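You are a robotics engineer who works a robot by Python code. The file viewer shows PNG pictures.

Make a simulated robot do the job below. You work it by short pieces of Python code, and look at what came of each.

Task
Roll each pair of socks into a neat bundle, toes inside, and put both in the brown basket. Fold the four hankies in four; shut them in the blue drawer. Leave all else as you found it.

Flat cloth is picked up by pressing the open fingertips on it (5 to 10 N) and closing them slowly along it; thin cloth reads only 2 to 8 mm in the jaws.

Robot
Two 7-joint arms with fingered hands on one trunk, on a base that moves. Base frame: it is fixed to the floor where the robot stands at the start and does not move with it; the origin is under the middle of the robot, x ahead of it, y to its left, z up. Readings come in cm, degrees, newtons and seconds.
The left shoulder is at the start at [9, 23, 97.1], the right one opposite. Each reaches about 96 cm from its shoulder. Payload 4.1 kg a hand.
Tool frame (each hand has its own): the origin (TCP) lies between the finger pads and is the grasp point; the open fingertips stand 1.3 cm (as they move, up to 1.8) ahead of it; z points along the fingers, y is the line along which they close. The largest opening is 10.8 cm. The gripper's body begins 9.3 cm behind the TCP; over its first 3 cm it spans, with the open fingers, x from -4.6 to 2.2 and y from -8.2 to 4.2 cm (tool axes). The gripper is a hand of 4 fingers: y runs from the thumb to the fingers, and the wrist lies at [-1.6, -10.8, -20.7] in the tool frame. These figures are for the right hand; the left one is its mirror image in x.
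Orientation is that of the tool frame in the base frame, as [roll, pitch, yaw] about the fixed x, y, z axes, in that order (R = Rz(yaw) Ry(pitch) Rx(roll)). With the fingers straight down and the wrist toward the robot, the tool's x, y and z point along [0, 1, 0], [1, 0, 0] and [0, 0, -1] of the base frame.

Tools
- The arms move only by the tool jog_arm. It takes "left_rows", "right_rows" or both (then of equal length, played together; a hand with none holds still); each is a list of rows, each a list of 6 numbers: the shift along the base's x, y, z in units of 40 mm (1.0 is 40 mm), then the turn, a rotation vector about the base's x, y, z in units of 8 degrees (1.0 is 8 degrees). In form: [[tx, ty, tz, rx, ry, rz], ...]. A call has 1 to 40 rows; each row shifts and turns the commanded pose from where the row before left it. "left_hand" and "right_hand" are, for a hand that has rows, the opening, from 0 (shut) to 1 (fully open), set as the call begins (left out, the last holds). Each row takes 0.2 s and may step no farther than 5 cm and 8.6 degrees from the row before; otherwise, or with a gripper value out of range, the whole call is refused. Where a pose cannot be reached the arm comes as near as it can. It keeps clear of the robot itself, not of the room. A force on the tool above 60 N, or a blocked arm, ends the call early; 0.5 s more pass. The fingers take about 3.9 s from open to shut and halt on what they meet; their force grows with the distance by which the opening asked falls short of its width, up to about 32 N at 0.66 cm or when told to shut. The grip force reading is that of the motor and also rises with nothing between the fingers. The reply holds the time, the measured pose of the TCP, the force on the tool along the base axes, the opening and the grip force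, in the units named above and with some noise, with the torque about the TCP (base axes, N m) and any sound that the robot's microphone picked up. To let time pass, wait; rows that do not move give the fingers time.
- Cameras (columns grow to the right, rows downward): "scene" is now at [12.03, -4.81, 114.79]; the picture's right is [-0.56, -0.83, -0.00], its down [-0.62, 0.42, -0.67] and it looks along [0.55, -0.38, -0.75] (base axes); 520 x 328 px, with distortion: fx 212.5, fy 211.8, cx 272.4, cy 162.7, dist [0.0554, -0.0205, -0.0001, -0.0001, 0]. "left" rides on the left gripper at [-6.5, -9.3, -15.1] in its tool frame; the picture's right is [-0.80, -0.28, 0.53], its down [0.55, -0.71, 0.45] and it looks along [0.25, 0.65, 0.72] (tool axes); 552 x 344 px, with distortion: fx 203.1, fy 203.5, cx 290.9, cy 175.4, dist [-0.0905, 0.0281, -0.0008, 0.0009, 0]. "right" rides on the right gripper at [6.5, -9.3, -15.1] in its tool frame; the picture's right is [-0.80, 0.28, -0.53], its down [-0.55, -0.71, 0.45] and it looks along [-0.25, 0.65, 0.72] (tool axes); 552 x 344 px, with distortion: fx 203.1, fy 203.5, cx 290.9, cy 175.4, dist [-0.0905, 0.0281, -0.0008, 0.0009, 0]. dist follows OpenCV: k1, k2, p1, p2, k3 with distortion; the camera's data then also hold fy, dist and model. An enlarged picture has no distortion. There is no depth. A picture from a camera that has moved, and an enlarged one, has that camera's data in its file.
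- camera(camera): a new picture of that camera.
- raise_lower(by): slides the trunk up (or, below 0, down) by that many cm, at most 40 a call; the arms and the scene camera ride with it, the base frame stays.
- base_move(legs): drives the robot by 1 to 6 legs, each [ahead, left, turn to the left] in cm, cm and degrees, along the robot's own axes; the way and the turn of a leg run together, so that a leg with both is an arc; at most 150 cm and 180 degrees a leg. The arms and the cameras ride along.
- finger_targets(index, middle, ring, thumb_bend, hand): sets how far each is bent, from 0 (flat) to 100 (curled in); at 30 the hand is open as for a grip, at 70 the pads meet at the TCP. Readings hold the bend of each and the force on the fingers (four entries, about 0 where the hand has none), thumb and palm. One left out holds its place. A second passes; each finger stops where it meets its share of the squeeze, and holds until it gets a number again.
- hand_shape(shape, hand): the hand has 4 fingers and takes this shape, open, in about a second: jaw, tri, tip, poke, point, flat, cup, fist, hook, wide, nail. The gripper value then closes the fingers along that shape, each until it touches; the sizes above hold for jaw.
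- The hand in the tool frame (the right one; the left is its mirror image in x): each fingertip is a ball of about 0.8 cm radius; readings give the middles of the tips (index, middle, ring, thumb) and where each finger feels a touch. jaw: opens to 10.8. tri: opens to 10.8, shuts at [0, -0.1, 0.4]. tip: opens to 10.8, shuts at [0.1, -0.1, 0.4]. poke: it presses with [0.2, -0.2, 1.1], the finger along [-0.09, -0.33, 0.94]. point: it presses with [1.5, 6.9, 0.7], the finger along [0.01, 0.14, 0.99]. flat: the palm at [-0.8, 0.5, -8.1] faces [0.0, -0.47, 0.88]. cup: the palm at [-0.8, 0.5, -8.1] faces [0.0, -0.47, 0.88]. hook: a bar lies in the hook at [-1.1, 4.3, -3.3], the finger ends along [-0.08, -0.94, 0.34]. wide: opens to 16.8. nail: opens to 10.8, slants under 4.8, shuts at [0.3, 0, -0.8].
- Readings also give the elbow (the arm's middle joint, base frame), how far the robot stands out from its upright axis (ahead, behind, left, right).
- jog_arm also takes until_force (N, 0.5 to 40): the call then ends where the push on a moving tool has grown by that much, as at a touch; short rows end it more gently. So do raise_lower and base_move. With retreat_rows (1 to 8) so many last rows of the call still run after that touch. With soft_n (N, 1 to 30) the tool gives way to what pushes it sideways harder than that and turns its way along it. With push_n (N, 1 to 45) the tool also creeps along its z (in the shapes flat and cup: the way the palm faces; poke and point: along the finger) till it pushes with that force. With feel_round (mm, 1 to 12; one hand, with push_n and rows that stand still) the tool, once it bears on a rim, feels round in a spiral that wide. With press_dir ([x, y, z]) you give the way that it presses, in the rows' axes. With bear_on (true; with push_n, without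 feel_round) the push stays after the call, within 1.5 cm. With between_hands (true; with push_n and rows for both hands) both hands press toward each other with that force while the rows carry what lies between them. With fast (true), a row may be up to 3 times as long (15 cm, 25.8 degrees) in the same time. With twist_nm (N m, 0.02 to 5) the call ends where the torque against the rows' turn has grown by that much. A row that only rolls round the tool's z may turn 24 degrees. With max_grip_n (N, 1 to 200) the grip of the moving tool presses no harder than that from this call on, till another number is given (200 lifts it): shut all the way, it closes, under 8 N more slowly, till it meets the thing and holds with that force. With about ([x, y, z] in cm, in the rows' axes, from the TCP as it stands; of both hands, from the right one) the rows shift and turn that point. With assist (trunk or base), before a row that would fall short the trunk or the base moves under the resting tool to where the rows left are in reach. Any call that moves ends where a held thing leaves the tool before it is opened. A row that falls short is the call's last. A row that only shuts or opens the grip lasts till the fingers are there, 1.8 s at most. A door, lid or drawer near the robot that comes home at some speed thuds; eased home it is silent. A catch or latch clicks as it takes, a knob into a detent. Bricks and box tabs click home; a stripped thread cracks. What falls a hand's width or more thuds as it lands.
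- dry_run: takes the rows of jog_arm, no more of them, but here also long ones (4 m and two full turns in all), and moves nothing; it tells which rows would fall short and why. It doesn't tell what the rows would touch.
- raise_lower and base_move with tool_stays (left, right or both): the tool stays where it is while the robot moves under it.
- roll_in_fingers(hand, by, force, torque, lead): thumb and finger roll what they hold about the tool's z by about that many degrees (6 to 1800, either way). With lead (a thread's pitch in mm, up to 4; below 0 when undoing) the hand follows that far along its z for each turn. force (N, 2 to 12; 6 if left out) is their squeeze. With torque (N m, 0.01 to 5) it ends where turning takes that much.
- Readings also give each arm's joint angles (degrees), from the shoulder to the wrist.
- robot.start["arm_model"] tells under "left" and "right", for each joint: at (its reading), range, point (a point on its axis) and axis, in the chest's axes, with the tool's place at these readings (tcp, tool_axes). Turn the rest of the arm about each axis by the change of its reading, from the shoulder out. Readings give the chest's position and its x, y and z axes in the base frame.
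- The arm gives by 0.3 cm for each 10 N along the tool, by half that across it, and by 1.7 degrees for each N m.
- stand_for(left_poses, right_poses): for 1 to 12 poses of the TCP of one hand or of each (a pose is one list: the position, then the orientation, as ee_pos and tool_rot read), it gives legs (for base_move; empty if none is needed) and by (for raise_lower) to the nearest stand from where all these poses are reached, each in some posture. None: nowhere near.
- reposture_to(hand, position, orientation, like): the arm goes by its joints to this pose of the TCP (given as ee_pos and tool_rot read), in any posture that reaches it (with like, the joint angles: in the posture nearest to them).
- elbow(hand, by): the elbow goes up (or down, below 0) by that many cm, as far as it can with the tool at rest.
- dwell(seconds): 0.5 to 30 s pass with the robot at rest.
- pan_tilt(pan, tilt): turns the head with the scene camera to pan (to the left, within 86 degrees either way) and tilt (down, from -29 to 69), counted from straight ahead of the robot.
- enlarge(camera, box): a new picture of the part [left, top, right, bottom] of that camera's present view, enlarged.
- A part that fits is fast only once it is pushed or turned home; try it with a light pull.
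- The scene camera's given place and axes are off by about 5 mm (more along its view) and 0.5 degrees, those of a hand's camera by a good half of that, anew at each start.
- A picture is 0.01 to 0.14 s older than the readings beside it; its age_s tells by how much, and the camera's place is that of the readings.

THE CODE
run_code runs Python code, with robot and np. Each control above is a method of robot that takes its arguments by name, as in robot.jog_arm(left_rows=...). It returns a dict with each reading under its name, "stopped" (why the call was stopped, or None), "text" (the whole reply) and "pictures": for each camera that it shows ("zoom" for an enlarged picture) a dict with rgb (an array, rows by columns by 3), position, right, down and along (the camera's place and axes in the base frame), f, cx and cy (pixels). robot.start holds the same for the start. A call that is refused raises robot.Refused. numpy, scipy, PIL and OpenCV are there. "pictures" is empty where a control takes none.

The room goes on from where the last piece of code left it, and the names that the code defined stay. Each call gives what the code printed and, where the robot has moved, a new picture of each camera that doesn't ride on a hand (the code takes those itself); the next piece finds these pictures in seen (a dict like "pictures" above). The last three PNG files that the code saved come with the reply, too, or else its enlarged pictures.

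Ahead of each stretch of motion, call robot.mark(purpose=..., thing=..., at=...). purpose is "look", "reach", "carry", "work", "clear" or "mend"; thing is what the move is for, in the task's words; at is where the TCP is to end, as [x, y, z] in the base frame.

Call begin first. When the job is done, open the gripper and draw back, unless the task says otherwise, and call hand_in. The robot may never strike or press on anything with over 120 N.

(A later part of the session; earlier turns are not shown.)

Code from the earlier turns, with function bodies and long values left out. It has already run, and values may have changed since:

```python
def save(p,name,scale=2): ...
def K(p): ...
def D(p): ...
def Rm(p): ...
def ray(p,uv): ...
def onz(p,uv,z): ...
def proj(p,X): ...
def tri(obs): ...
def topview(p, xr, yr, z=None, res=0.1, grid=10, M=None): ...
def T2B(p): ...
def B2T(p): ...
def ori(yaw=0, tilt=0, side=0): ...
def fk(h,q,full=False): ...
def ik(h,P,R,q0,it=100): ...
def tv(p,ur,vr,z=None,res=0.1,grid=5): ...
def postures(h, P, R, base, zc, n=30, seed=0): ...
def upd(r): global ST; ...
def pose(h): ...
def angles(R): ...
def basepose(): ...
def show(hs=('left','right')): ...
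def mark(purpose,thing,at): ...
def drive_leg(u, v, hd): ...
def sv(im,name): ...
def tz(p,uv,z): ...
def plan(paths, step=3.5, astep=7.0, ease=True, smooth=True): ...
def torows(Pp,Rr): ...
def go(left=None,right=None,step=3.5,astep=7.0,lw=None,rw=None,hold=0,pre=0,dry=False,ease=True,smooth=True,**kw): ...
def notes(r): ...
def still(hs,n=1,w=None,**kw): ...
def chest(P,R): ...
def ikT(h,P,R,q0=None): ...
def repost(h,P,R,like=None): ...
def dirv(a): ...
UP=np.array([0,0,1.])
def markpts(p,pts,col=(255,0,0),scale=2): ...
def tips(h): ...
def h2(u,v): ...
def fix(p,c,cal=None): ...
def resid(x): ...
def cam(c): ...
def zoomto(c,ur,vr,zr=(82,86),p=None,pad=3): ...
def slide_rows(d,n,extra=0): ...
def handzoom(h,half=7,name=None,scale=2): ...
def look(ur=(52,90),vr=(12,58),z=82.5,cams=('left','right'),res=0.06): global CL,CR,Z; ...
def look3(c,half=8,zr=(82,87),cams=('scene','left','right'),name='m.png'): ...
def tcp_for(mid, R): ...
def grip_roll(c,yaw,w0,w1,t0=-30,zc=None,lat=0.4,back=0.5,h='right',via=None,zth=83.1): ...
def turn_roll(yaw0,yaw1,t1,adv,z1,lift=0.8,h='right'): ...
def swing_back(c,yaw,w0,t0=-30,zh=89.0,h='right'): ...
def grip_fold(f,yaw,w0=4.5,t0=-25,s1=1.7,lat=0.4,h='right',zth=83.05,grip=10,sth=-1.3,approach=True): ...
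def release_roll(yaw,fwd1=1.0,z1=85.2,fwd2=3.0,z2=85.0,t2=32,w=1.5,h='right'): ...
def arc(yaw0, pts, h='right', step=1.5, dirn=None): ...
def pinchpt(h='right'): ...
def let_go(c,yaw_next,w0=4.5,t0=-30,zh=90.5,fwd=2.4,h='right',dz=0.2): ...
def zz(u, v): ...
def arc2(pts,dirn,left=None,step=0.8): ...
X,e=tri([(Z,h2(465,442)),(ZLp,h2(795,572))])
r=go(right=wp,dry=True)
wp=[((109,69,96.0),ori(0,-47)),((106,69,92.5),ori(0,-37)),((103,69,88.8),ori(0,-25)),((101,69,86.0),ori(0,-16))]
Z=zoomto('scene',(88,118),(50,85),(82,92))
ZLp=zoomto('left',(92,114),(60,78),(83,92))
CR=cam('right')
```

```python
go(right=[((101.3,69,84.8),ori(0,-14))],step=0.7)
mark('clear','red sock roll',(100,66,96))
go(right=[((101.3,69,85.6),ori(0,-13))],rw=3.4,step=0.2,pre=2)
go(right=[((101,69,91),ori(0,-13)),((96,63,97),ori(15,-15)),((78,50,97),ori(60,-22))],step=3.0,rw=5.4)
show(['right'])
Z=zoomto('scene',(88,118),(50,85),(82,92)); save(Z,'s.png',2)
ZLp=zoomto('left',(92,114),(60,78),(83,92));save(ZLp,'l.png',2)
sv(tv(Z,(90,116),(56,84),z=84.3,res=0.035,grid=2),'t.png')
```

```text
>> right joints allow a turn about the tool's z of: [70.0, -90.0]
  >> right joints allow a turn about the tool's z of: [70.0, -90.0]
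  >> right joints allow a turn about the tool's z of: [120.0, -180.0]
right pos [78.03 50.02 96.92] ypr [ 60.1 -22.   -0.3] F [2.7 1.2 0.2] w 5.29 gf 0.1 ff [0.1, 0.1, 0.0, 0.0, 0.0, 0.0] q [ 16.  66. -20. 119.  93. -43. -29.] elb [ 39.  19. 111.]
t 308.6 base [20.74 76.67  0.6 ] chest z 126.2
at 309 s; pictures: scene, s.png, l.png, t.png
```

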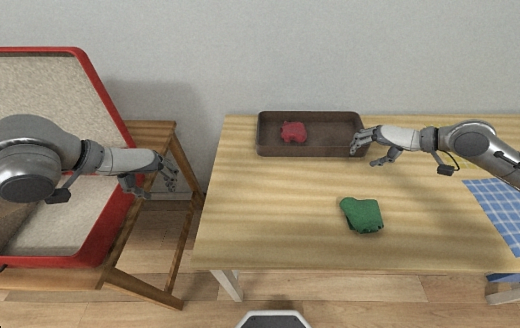

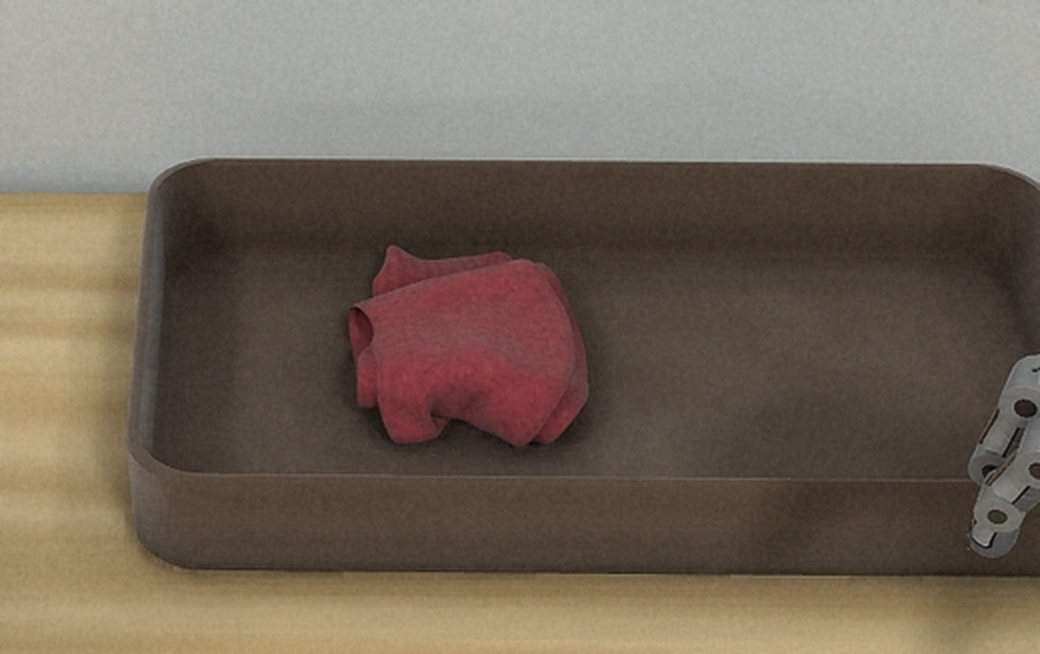

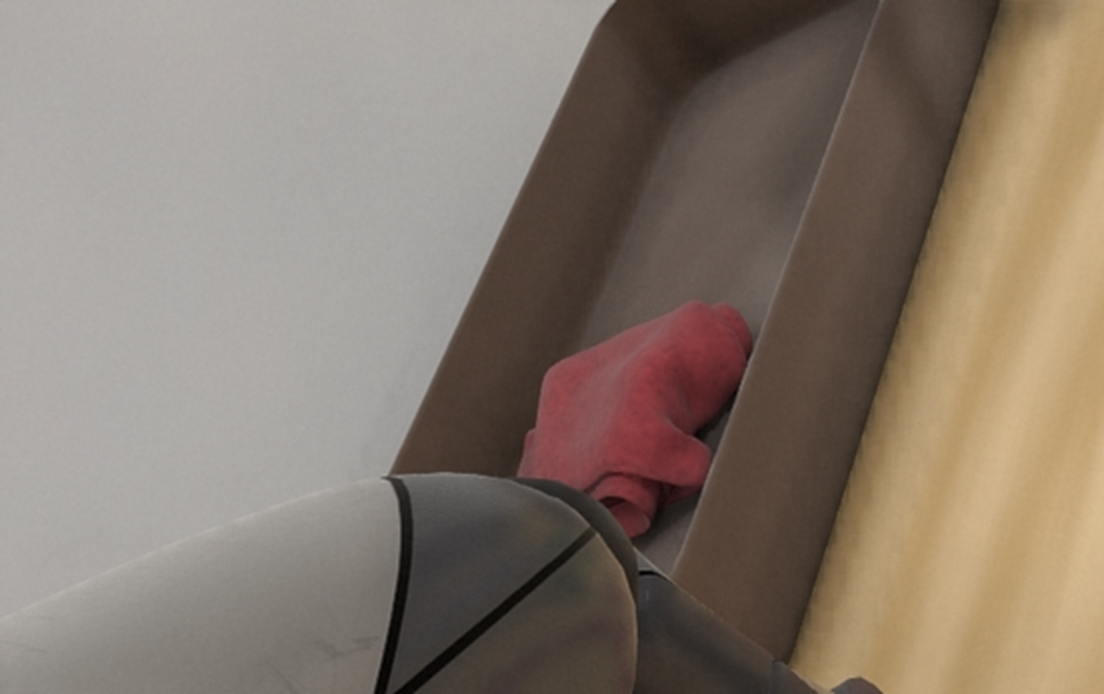

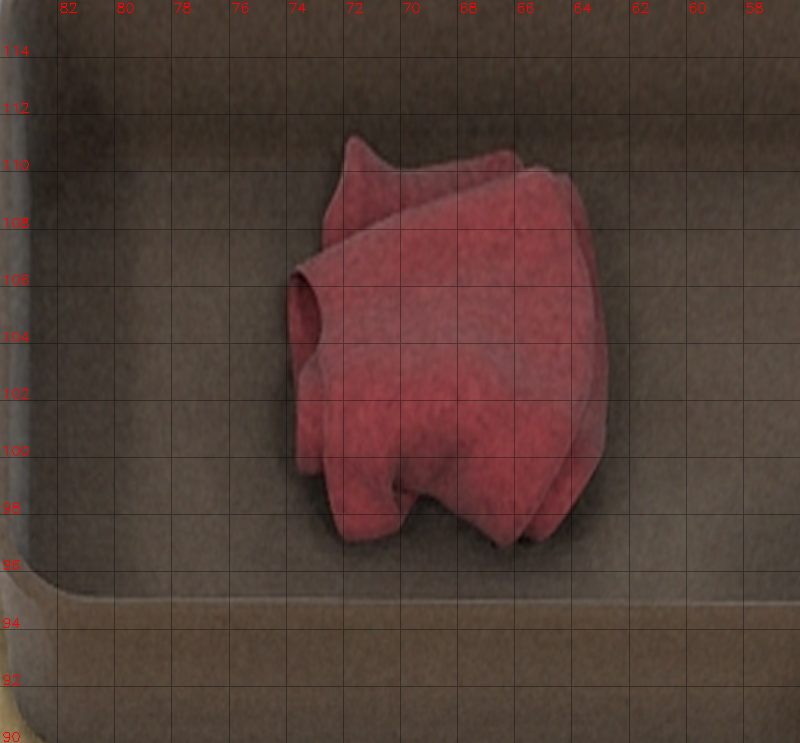

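```python
CR=cam('right'); save(CR,'r.png',2)
a=zoomto('right',(96,112),(62,75),(82,88)); save(a,'a.png',2)
b=zoomto('scene',(96,112),(62,75),(82,88)); save(b,'b.png',2)
```

```text
at 309 s; pictures: r.png, a.png, b.png
```

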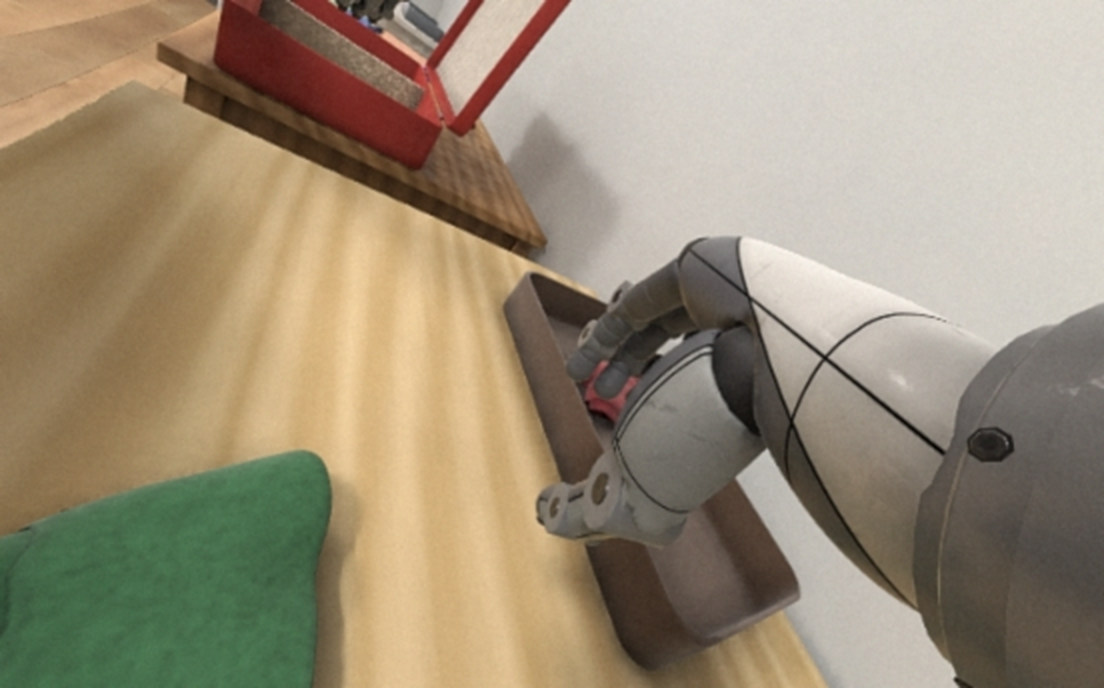

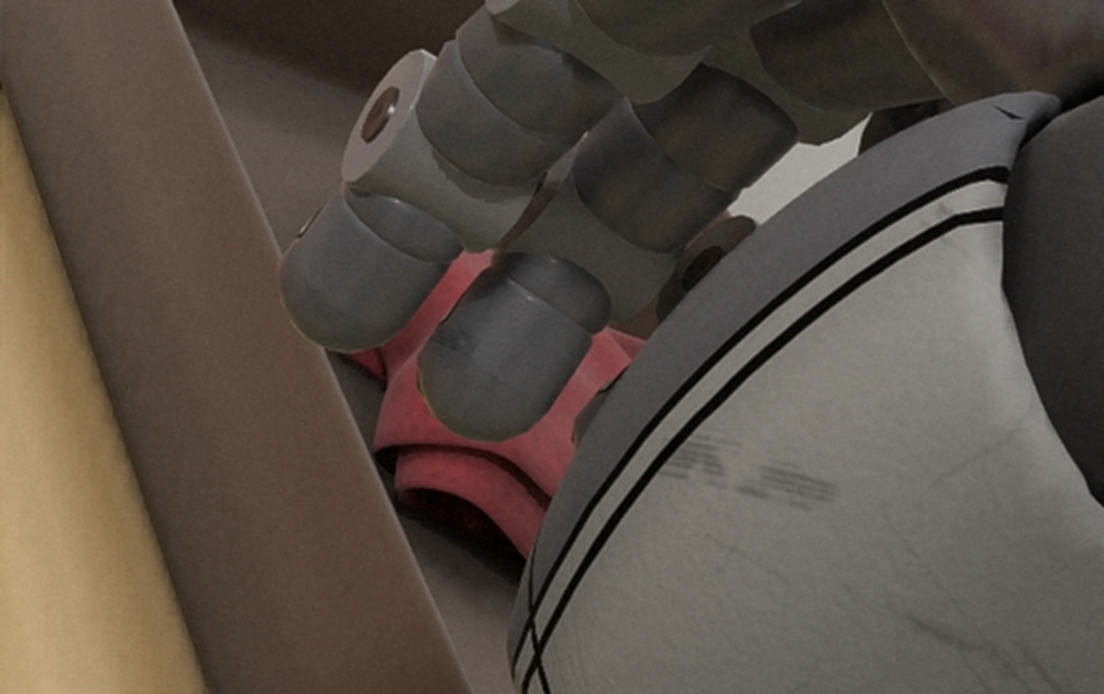

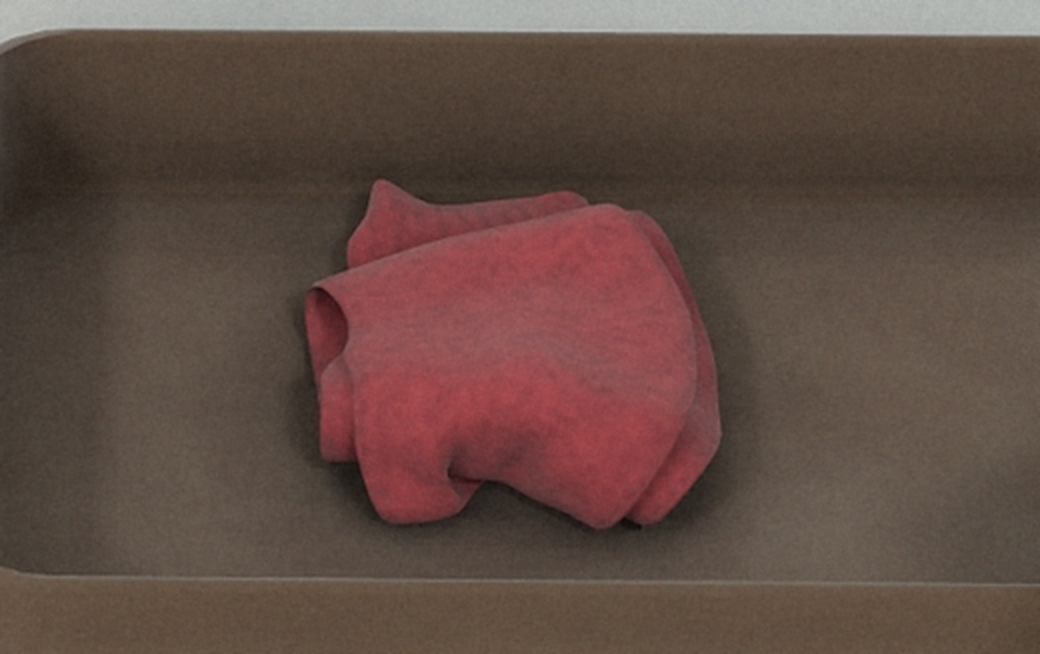

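```python
g=np.array([64.6,48.9,0])
mark('reach','green sock roll',g+83.6*UP)
wp=[(g+[1,0,92],ori(92,-4)),(g+89*UP,ori(99,0))]
r=go(right=wp,dry=True)
go(right=wp,rw=10.8,step=2.0,astep=6)
show(['right'])
Z=zoomto('scene',(56,76),(38,60),(82,90)); 
sv(markpts(Z,[(t[0],t[1],83.0) for t in tips('right')]),'s.png')
CR=cam('right'); sv(markpts(CR,[(t[0],t[1],83.0) for t in tips('right')]),'r.png')
```

```text
8 rows; every row is in reach
right fingertips at the last pose, as now bent (base frame): [[74.9, 33.2, 88.7], [76.8, 33.1, 88.7], [78.6, 32.8, 89.0], [75.3, 26.2, 88.7]]
  >> right joints allow a turn about the tool's z of: [140.0, -170.0]
right pos [64.6  48.87 89.04] ypr [98.7 -0.   0.5] F [ 0.8 -0.8 -0.1] w 10.42 gf 0.0 ff [0.1, 0.0, 0.0, 0.0, 0.1, 0.0] q [ 19.  69. -31. 125.  97. -69. -54.] elb [ 40.  19. 113.]
t 310.8 base [20.74 76.67  0.6 ] chest z 126.2
at 311 s; pictures: scene, s.png, r.png
```

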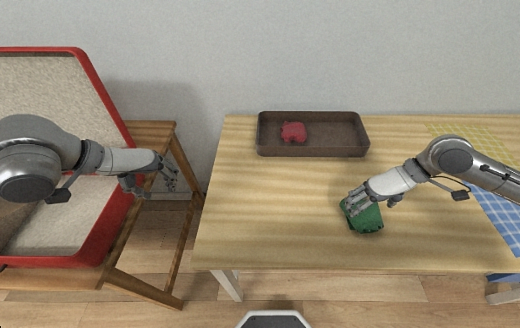

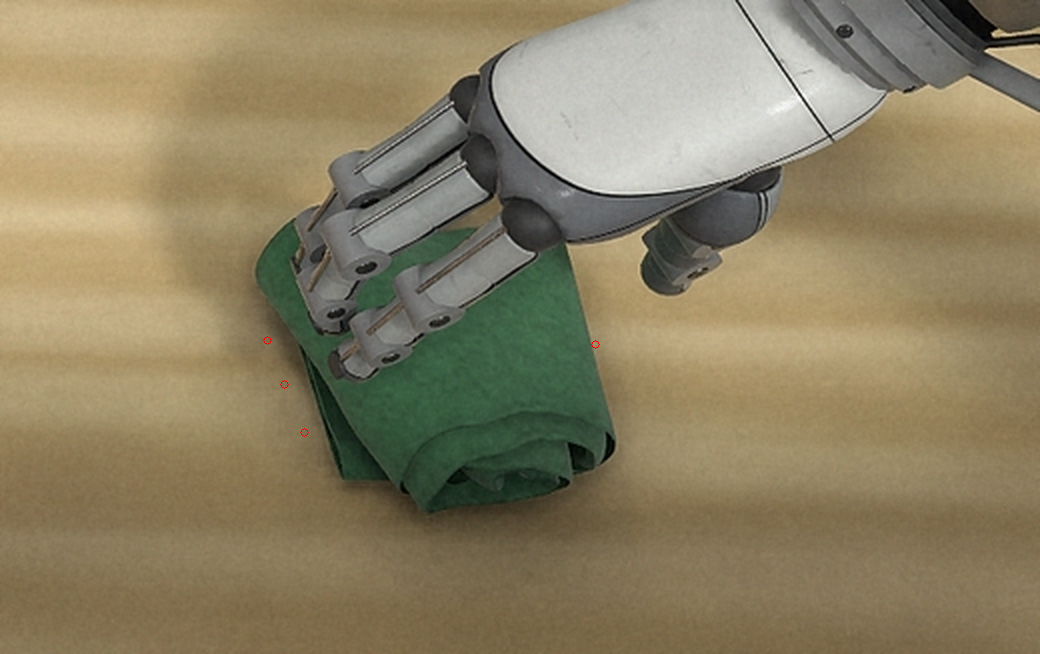

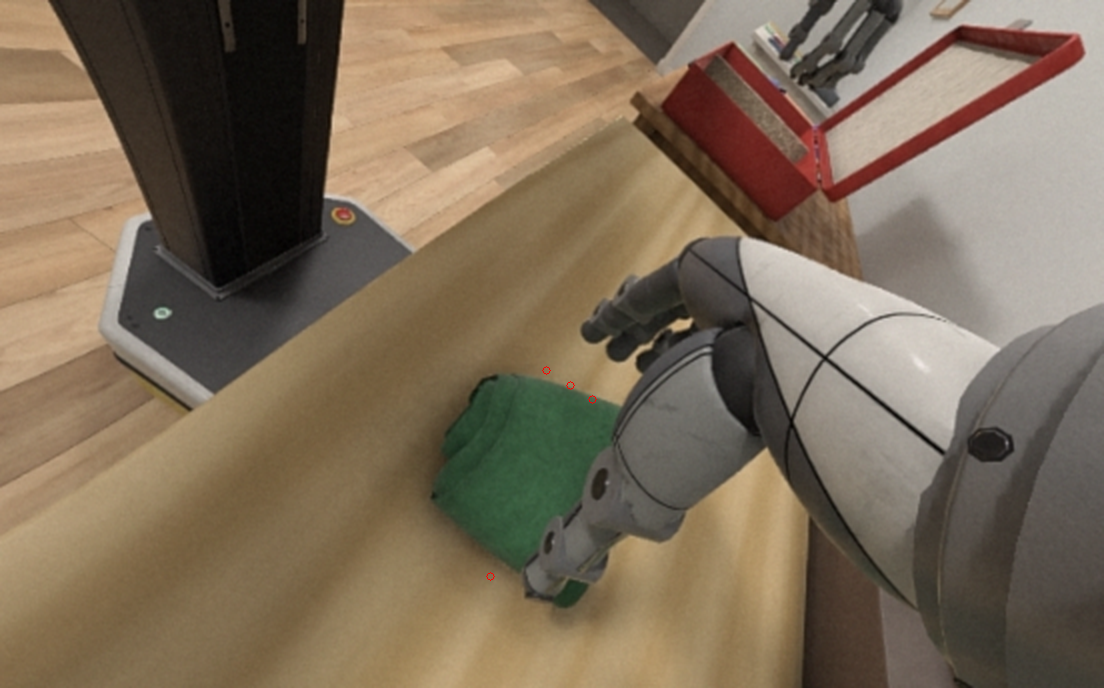

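```python
g=np.array([64.6,48.6,0])
go(right=[(g+83.45*UP,ori(99,0))],step=1.2)
still(['right'],16,w=2.4)
show(['right'])
Z=zoomto('scene',(56,76),(38,60),(82,90)); save(Z,'s.png',2)
mark('carry','green sock roll',(103,53,85))
go(right=[(g+88.5*UP,ori(99,0))],step=1.0)
show(['right'])
Z=zoomto('scene',(56,76),(38,60),(82,92)); save(Z,'s2.png',2)
handzoom('right',half=8)
```

```text
>> right joints allow a turn about the tool's z of: [180.0, -200.0]
  >> left_mean force: [-1.05, 0.13, -0.76]
  >> right_mean force: [2.09, 1.29, 2.95]
  >> right joints allow a turn about the tool's z of: [180.0, -200.0]
right pos [64.62 48.61 83.47] ypr [99.2  0.  -0.3] F [1.5 2.  3.2] w 1.76 gf 0.3 ff [0.0, 0.0, 0.0, 0.0, 0.0, 0.1] q [ 17.  65. -35. 121.  92. -66. -59.] elb [ 39.  20. 110.]
t 317.6 base [20.74 76.67  0.6 ] chest z 126.2
  >> right joints allow a turn about the tool's z of: [140.0, -170.0]
right pos [64.57 48.63 88.53] ypr [99.3  0.   0.2] F [ 0.5 -0.4 -0.4] w 1.73 gf 0.3 ff [0.1, 0.1, 0.0, 0.0, 0.0, 0.1] q [ 19.  68. -32. 125.  97. -68. -55.] elb [ 40.  19. 113.]
t 320.2 base [20.74 76.67  0.6 ] chest z 126.2
at 322 s; pictures: scene, s.png, s2.png, r.png
```

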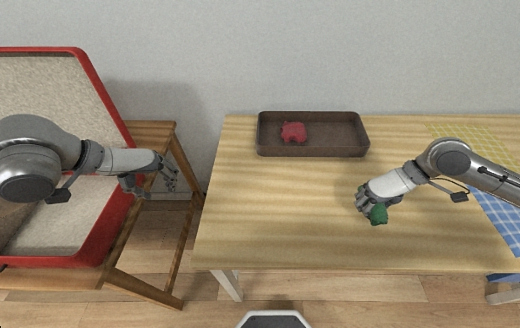

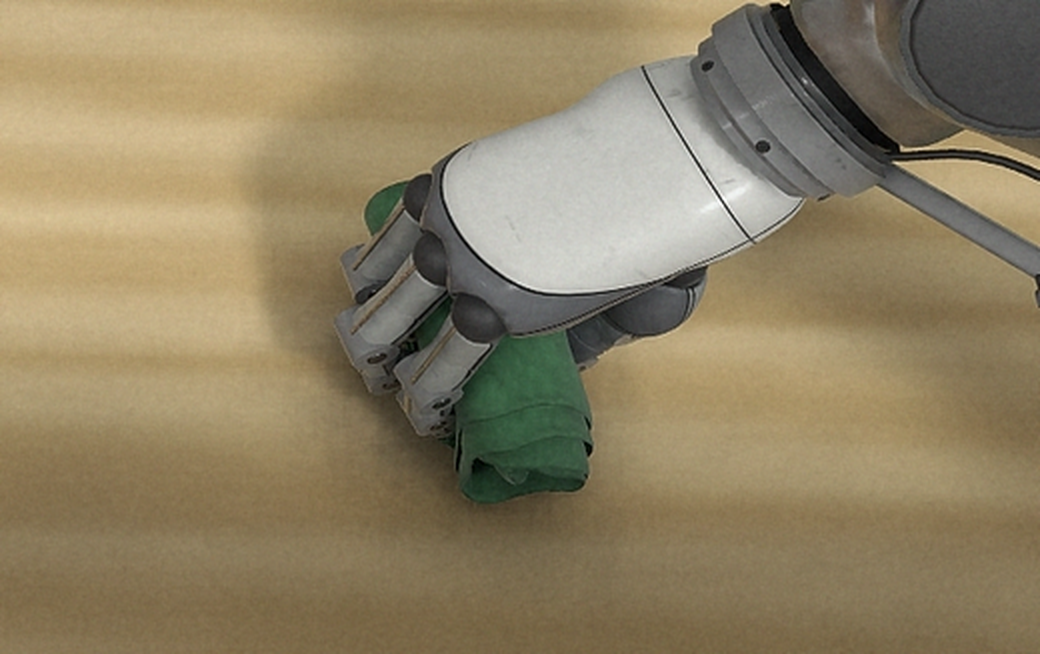

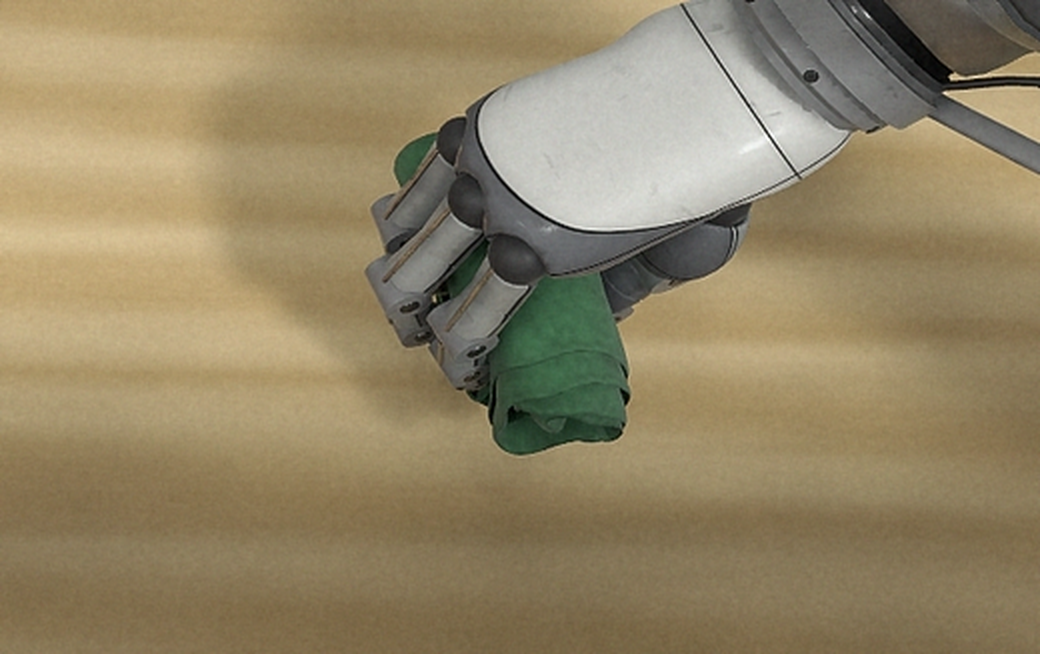

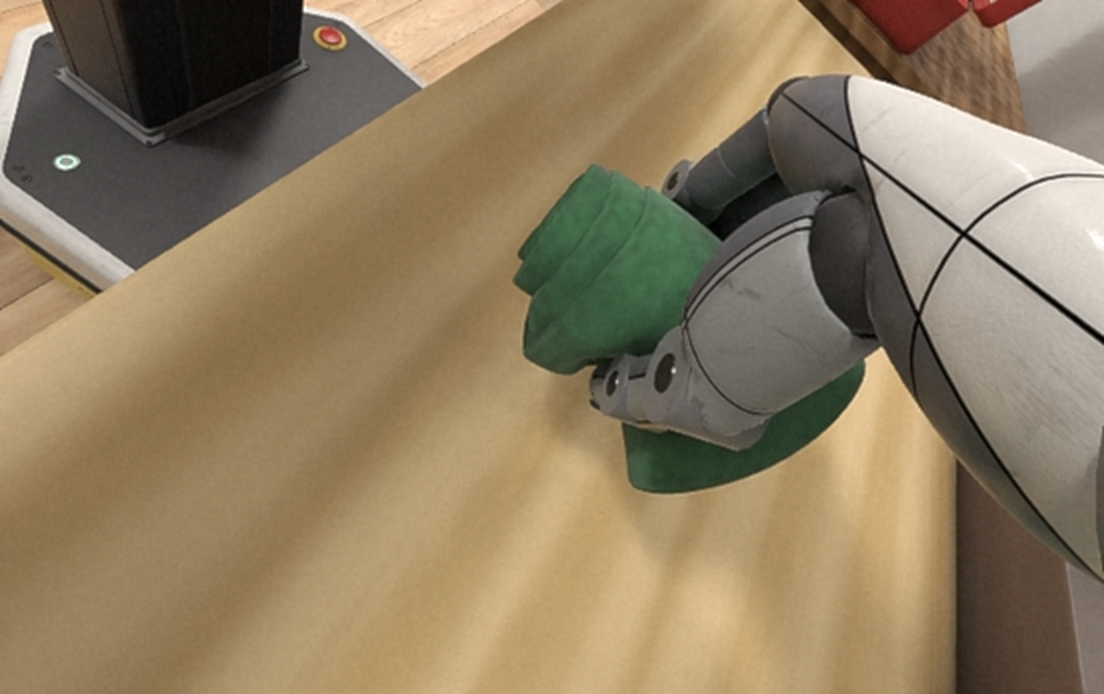

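```python
wp=[((68,49,94),ori(88,0)),((86,52,95),ori(40,0)),((100.5,54,92.5),ori(8,0)),((102.3,54,84.4),ori(5,0))]
r=go(right=wp,step=2.8,astep=6,dry=True)
if 'every row' in r['text']:
    go(right=wp,step=2.8,astep=6)
show(['right'])
CR=cam('right'); save(CR,'r.png',2)
a=zoomto('right',(96,112),(60,75),(82,88)); save(a,'a.png',2)
ZLp=zoomto('left',(92,114),(45,72),(83,92));save(ZLp,'l.png',2)
```

```text
21 rows; every row is in reach
right fingertips at the last pose, as now bent (base frame): [[114.8, 25.1, 84.0], [114.6, 23.2, 84.0], [113.7, 21.5, 84.3], [110.9, 24.8, 84.0]]
  >> right joints allow a turn about the tool's z of: [70.0, -50.0]
right pos [102.41  54.04  84.34] ypr [ 4.7 -0.2 -0.2] F [ 0.9 -0.5  0.7] w 1.78 gf 0.7 ff [0.1, 0.2, 0.1, 0.0, 0.0, 0.0] q [ 47.  29. -42.  67.  31. -57.  35.] elb [ 59.  41. 105.]
t 327.8 base [20.74 76.67  0.6 ] chest z 126.2
at 330 s; pictures: scene, r.png, a.png, l.png
```

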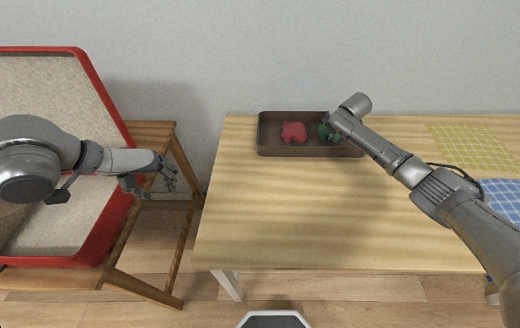

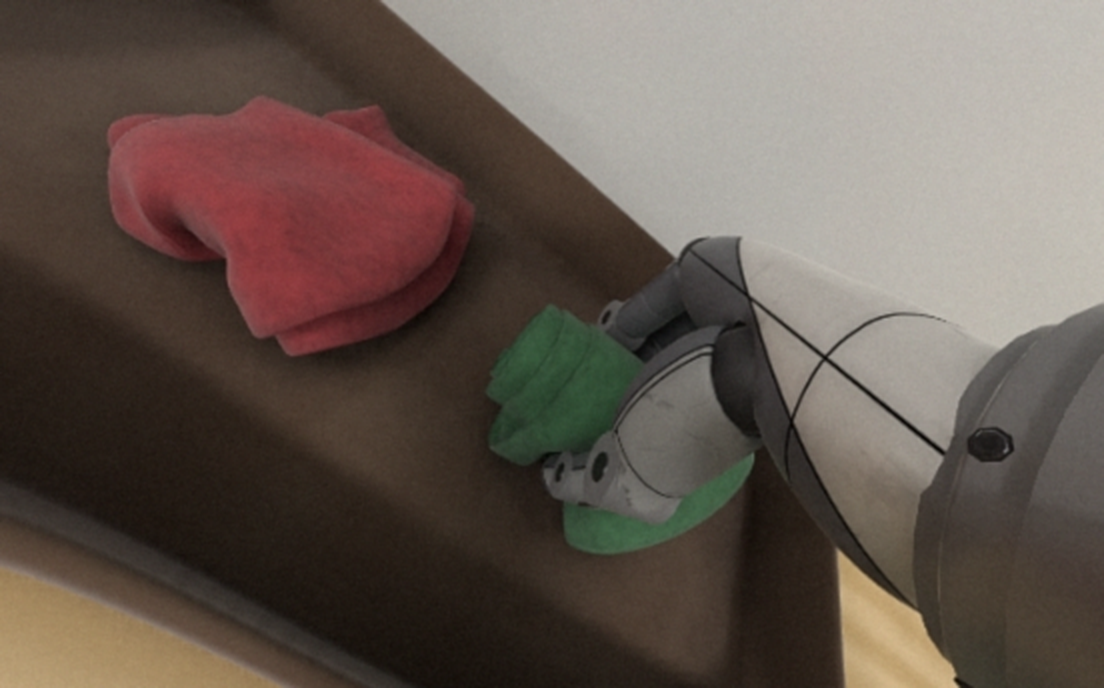

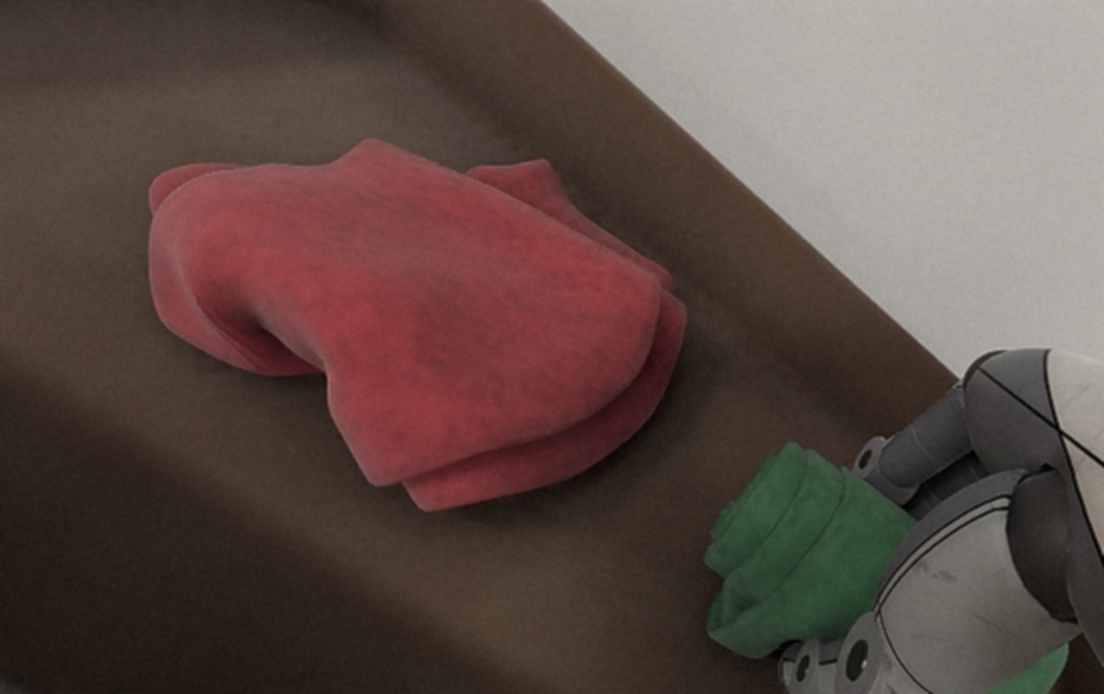

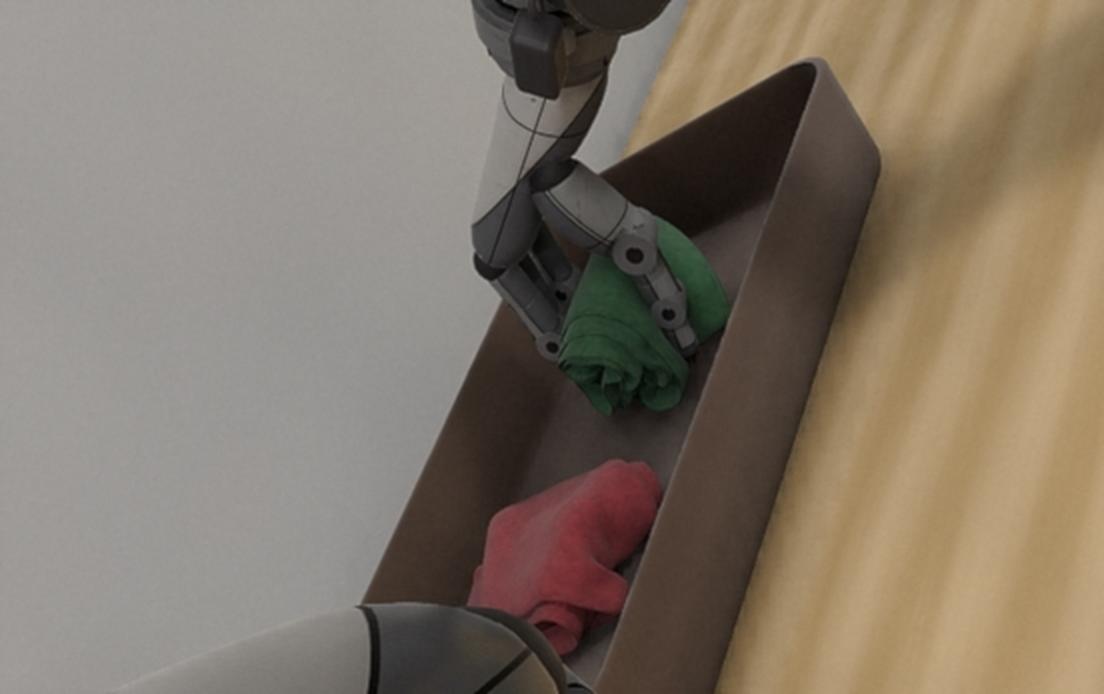

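```python
go(right=[((102.3,54,83.9),ori(5,0))],step=0.5)
mark('clear','green sock roll',(92,44,100))
still(['right'],11,w=7.8)
go(right=[((102.3,54,91),ori(5,0)),((98,50,96),ori(10,0)),((92,42,99),ori(20,0))],step=1.8)
show(['right'])
Z=zoomto('scene',(90,116),(42,80),(82,90)); save(Z,'s.png',2)
ZLp=zoomto('left',(92,114),(45,72),(83,90));save(ZLp,'l.png',2)
a=zoomto('right',(96,112),(46,75),(82,88)); save(a,'a.png',2)
```

```text
>> right joints allow a turn about the tool's z of: [70.0, -50.0]
  >> left_mean force: [-2.01, 0.41, -0.85]
  >> right_mean force: [0.58, -0.7, 1.76]
  >> right joints allow a turn about the tool's z of: [70.0, -50.0]
  >> right joints allow a turn about the tool's z of: [160.0, -110.0]
right pos [92.04 42.03 98.97] ypr [20.2 -0.2  0. ] F [ 2.9 -1.1  1. ] w 7.91 gf 0.0 ff [0.0, 0.1, 0.0, 0.0, 0.1, 0.0] q [ 38.  56. -30. 100.  57. -68.  18.] elb [ 51.  25. 112.]
t 341.2 base [20.74 76.67  0.6 ] chest z 126.24
at 341 s; pictures: scene, s.png, l.png, a.png
```

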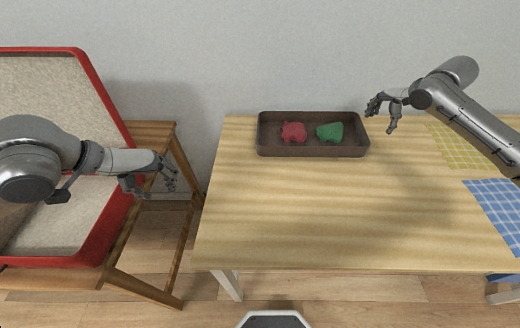

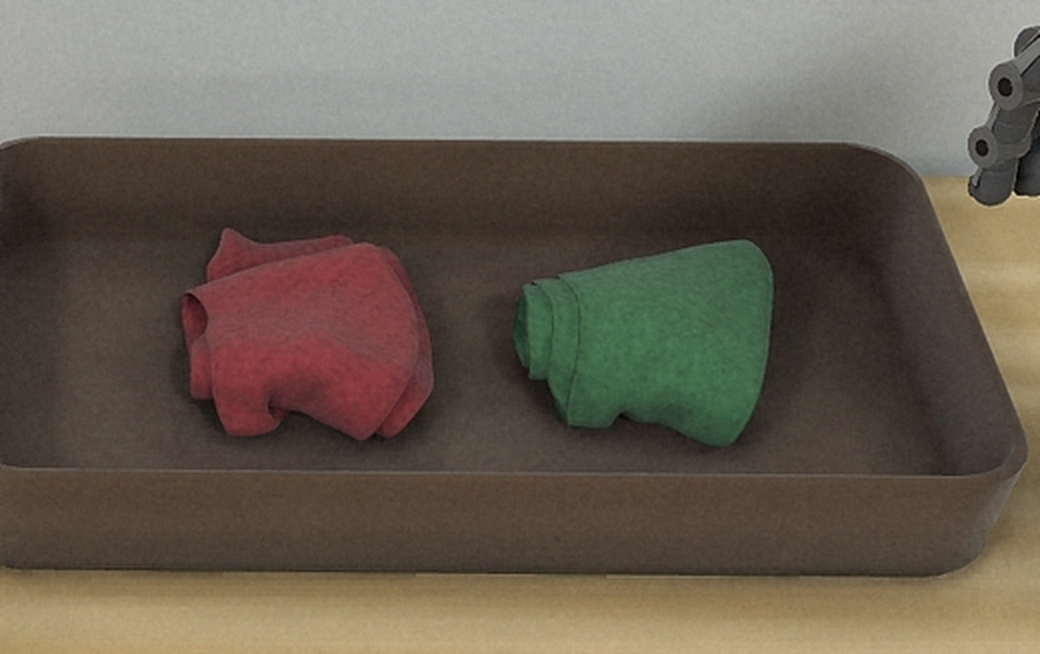

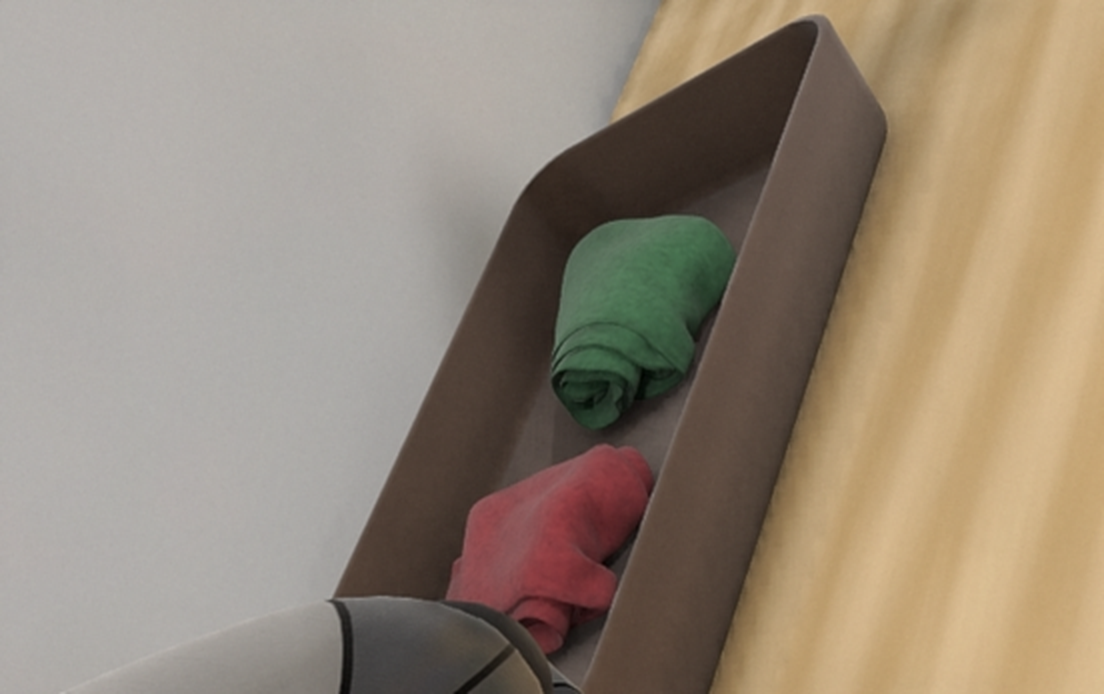

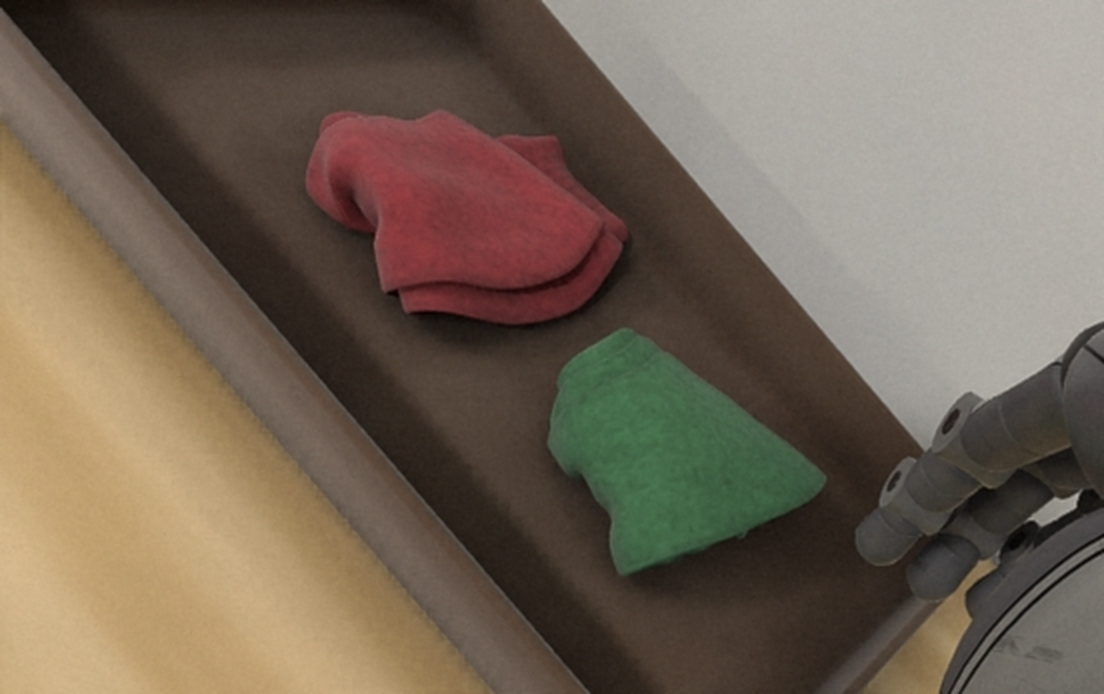

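```python
g=np.array([103.4,69.4,0])
mark('work','red sock roll: tidy',g+83.9*UP)
wp=[((101,64,95),ori(6,0)),(g+91*UP,ori(2,0))]
go(right=wp,rw=10.8,step=2.8)
show(['right'])
CR=cam('right'); sv(markpts(CR,[(t[0],t[1],83.3) for t in tips('right')]),'r.png')
ZLp=zoomto('left',(92,114),(60,76),(83,92)); sv(markpts(ZLp,[(t[0],t[1],83.3) for t in tips('right')]),'l.png')
```

```text
>> right joints allow a turn about the tool's z of: [60.0, -60.0]
right pos [103.36  69.33  90.99] ypr [ 2.3 -0.2 -0.1] F [ 2.  -1.8  0.3] w 10.56 gf 0.0 ff [0.0, 0.0, 0.0, 0.0, 0.1, 0.0] q [ 57.  18. -47.  64.  26. -68.  48.] elb [ 63.  50. 108.]
t 344.9 base [20.74 76.67  0.6 ] chest z 126.24
at 345 s; pictures: scene, r.png, l.png
```

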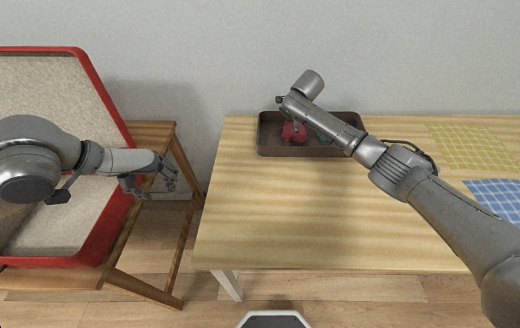

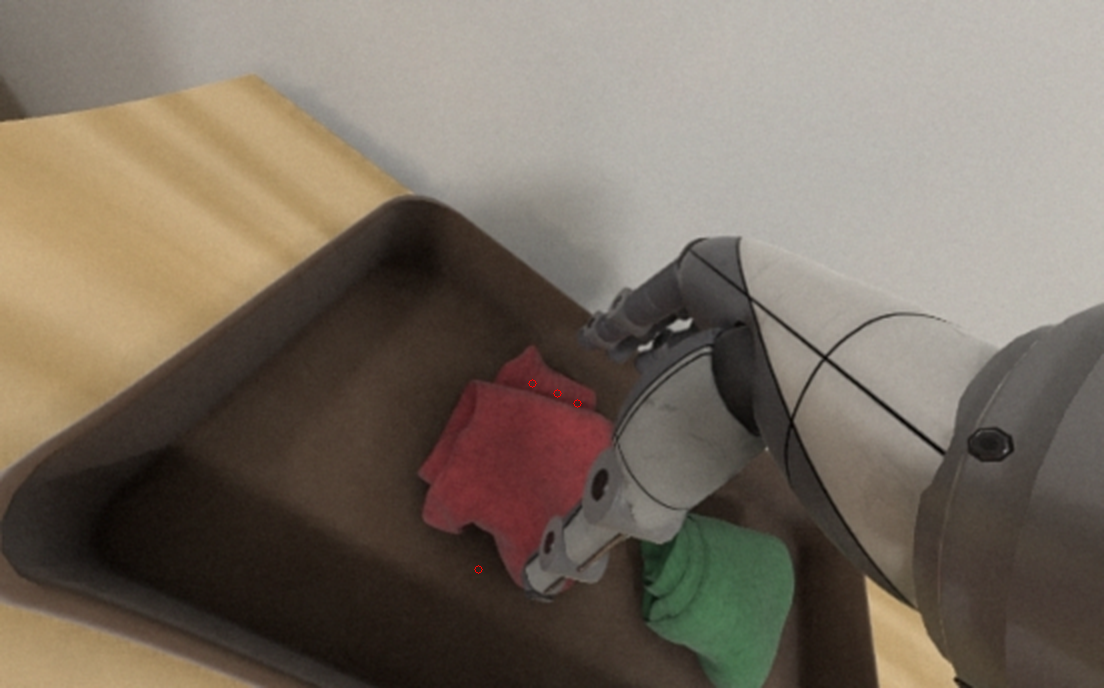

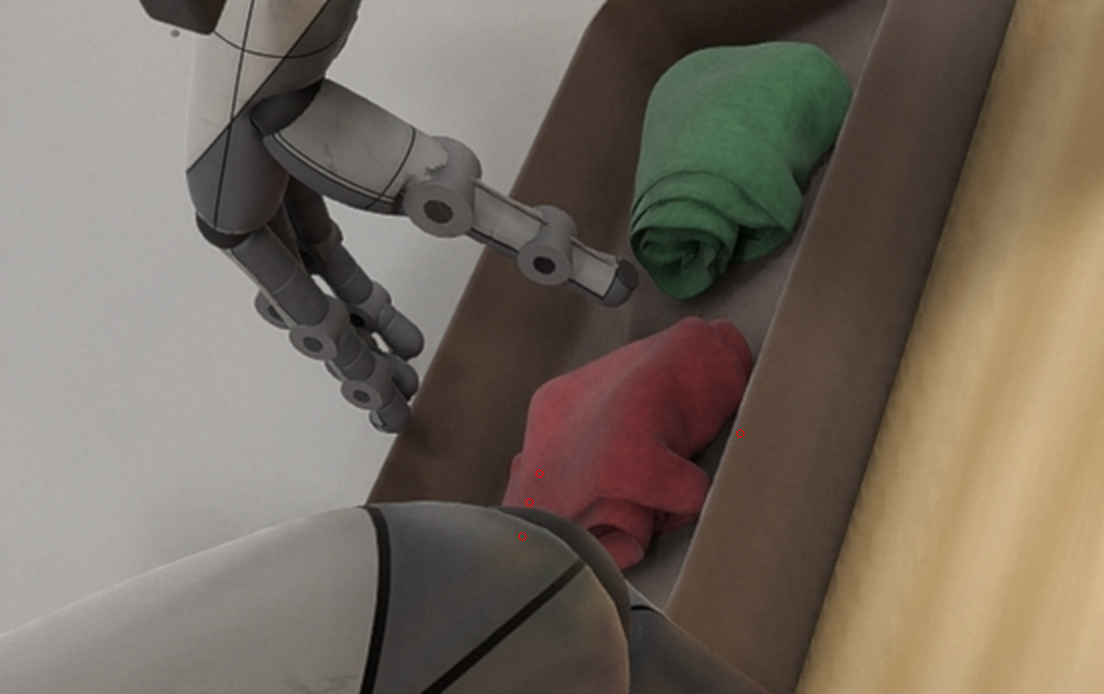

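```python
g=np.array([103.7,68.8,0])
go(right=[(g+88*UP,ori(4,0)),(g+83.95*UP,ori(4,0))],step=1.0)
show(['right'])
r=upd(robot.jog_arm(right_rows=slide_rows(np.array([-1.0,0,0]),14,2),right_hand=2.4/10.8)); show(['right'])
ZLp=zoomto('left',(92,114),(60,76),(83,92)); save(ZLp,'l0.png',2)
P,_=pose('right')
mark('clear','red sock roll',(92,42,99))
r=upd(robot.jog_arm(right_rows=slide_rows(np.array([0,0,0.7]),3,8),right_hand=7.6/10.8))
go(right=[(P+7*UP,ori(4,0)),((98,60,96),ori(10,0)),((90,46,100),ori(20,0))],step=2.0)
show(['right'])
Z=zoomto('scene',(90,116),(42,80),(82,90)); save(Z,'s.png',2)
ZLp=zoomto('left',(92,114),(45,72),(83,90));save(ZLp,'l.png',2)
a=zoomto('right',(96,112),(46,75),(82,88)); save(a,'a.png',2)
```

```text
>> right joints allow a turn about the tool's z of: [50.0, -40.0]
right pos [103.78  68.84  84.08] ypr [ 3.6 -0.1  0.2] F [ 1.8 -1.7  5. ] w 10.56 gf 0.0 ff [0.0, 0.0, 0.0, 0.0, 0.0, 0.0] q [ 55.  15. -50.  54.  25. -57.  46.] elb [ 62.  51. 107.]
t 347.3 base [20.74 76.67  0.6 ] chest z 126.32
right pos [102.74  68.81  84.11] ypr [3.5 0.  0.2] F [ 5.3 -1.7  6.1] w 2.16 gf 0.6 ff [0.1, 0.0, 0.0, 0.1, 0.0, 0.0] q [ 54.  16. -49.  58.  24. -59.  47.] elb [ 62.  50. 106.]
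t 352.3 base [20.74 76.67  0.6 ] chest z 126.32
  >> right joints allow a turn about the tool's z of: [140.0, -180.0]
right pos [90.03 45.99 99.99] ypr [20.   0.  -0.1] F [2.4 1.1 1.3] w 7.64 gf 0.1 ff [0.0, 0.0, 0.0, 0.0, 0.0, 0.1] q [ 38.  54. -30. 107.  53. -72.  24.] elb [ 51.  25. 111.]
t 358.9 base [20.74 76.67  0.6 ] chest z 126.24
at 359 s; pictures: scene, s.png, l.png, a.png
```

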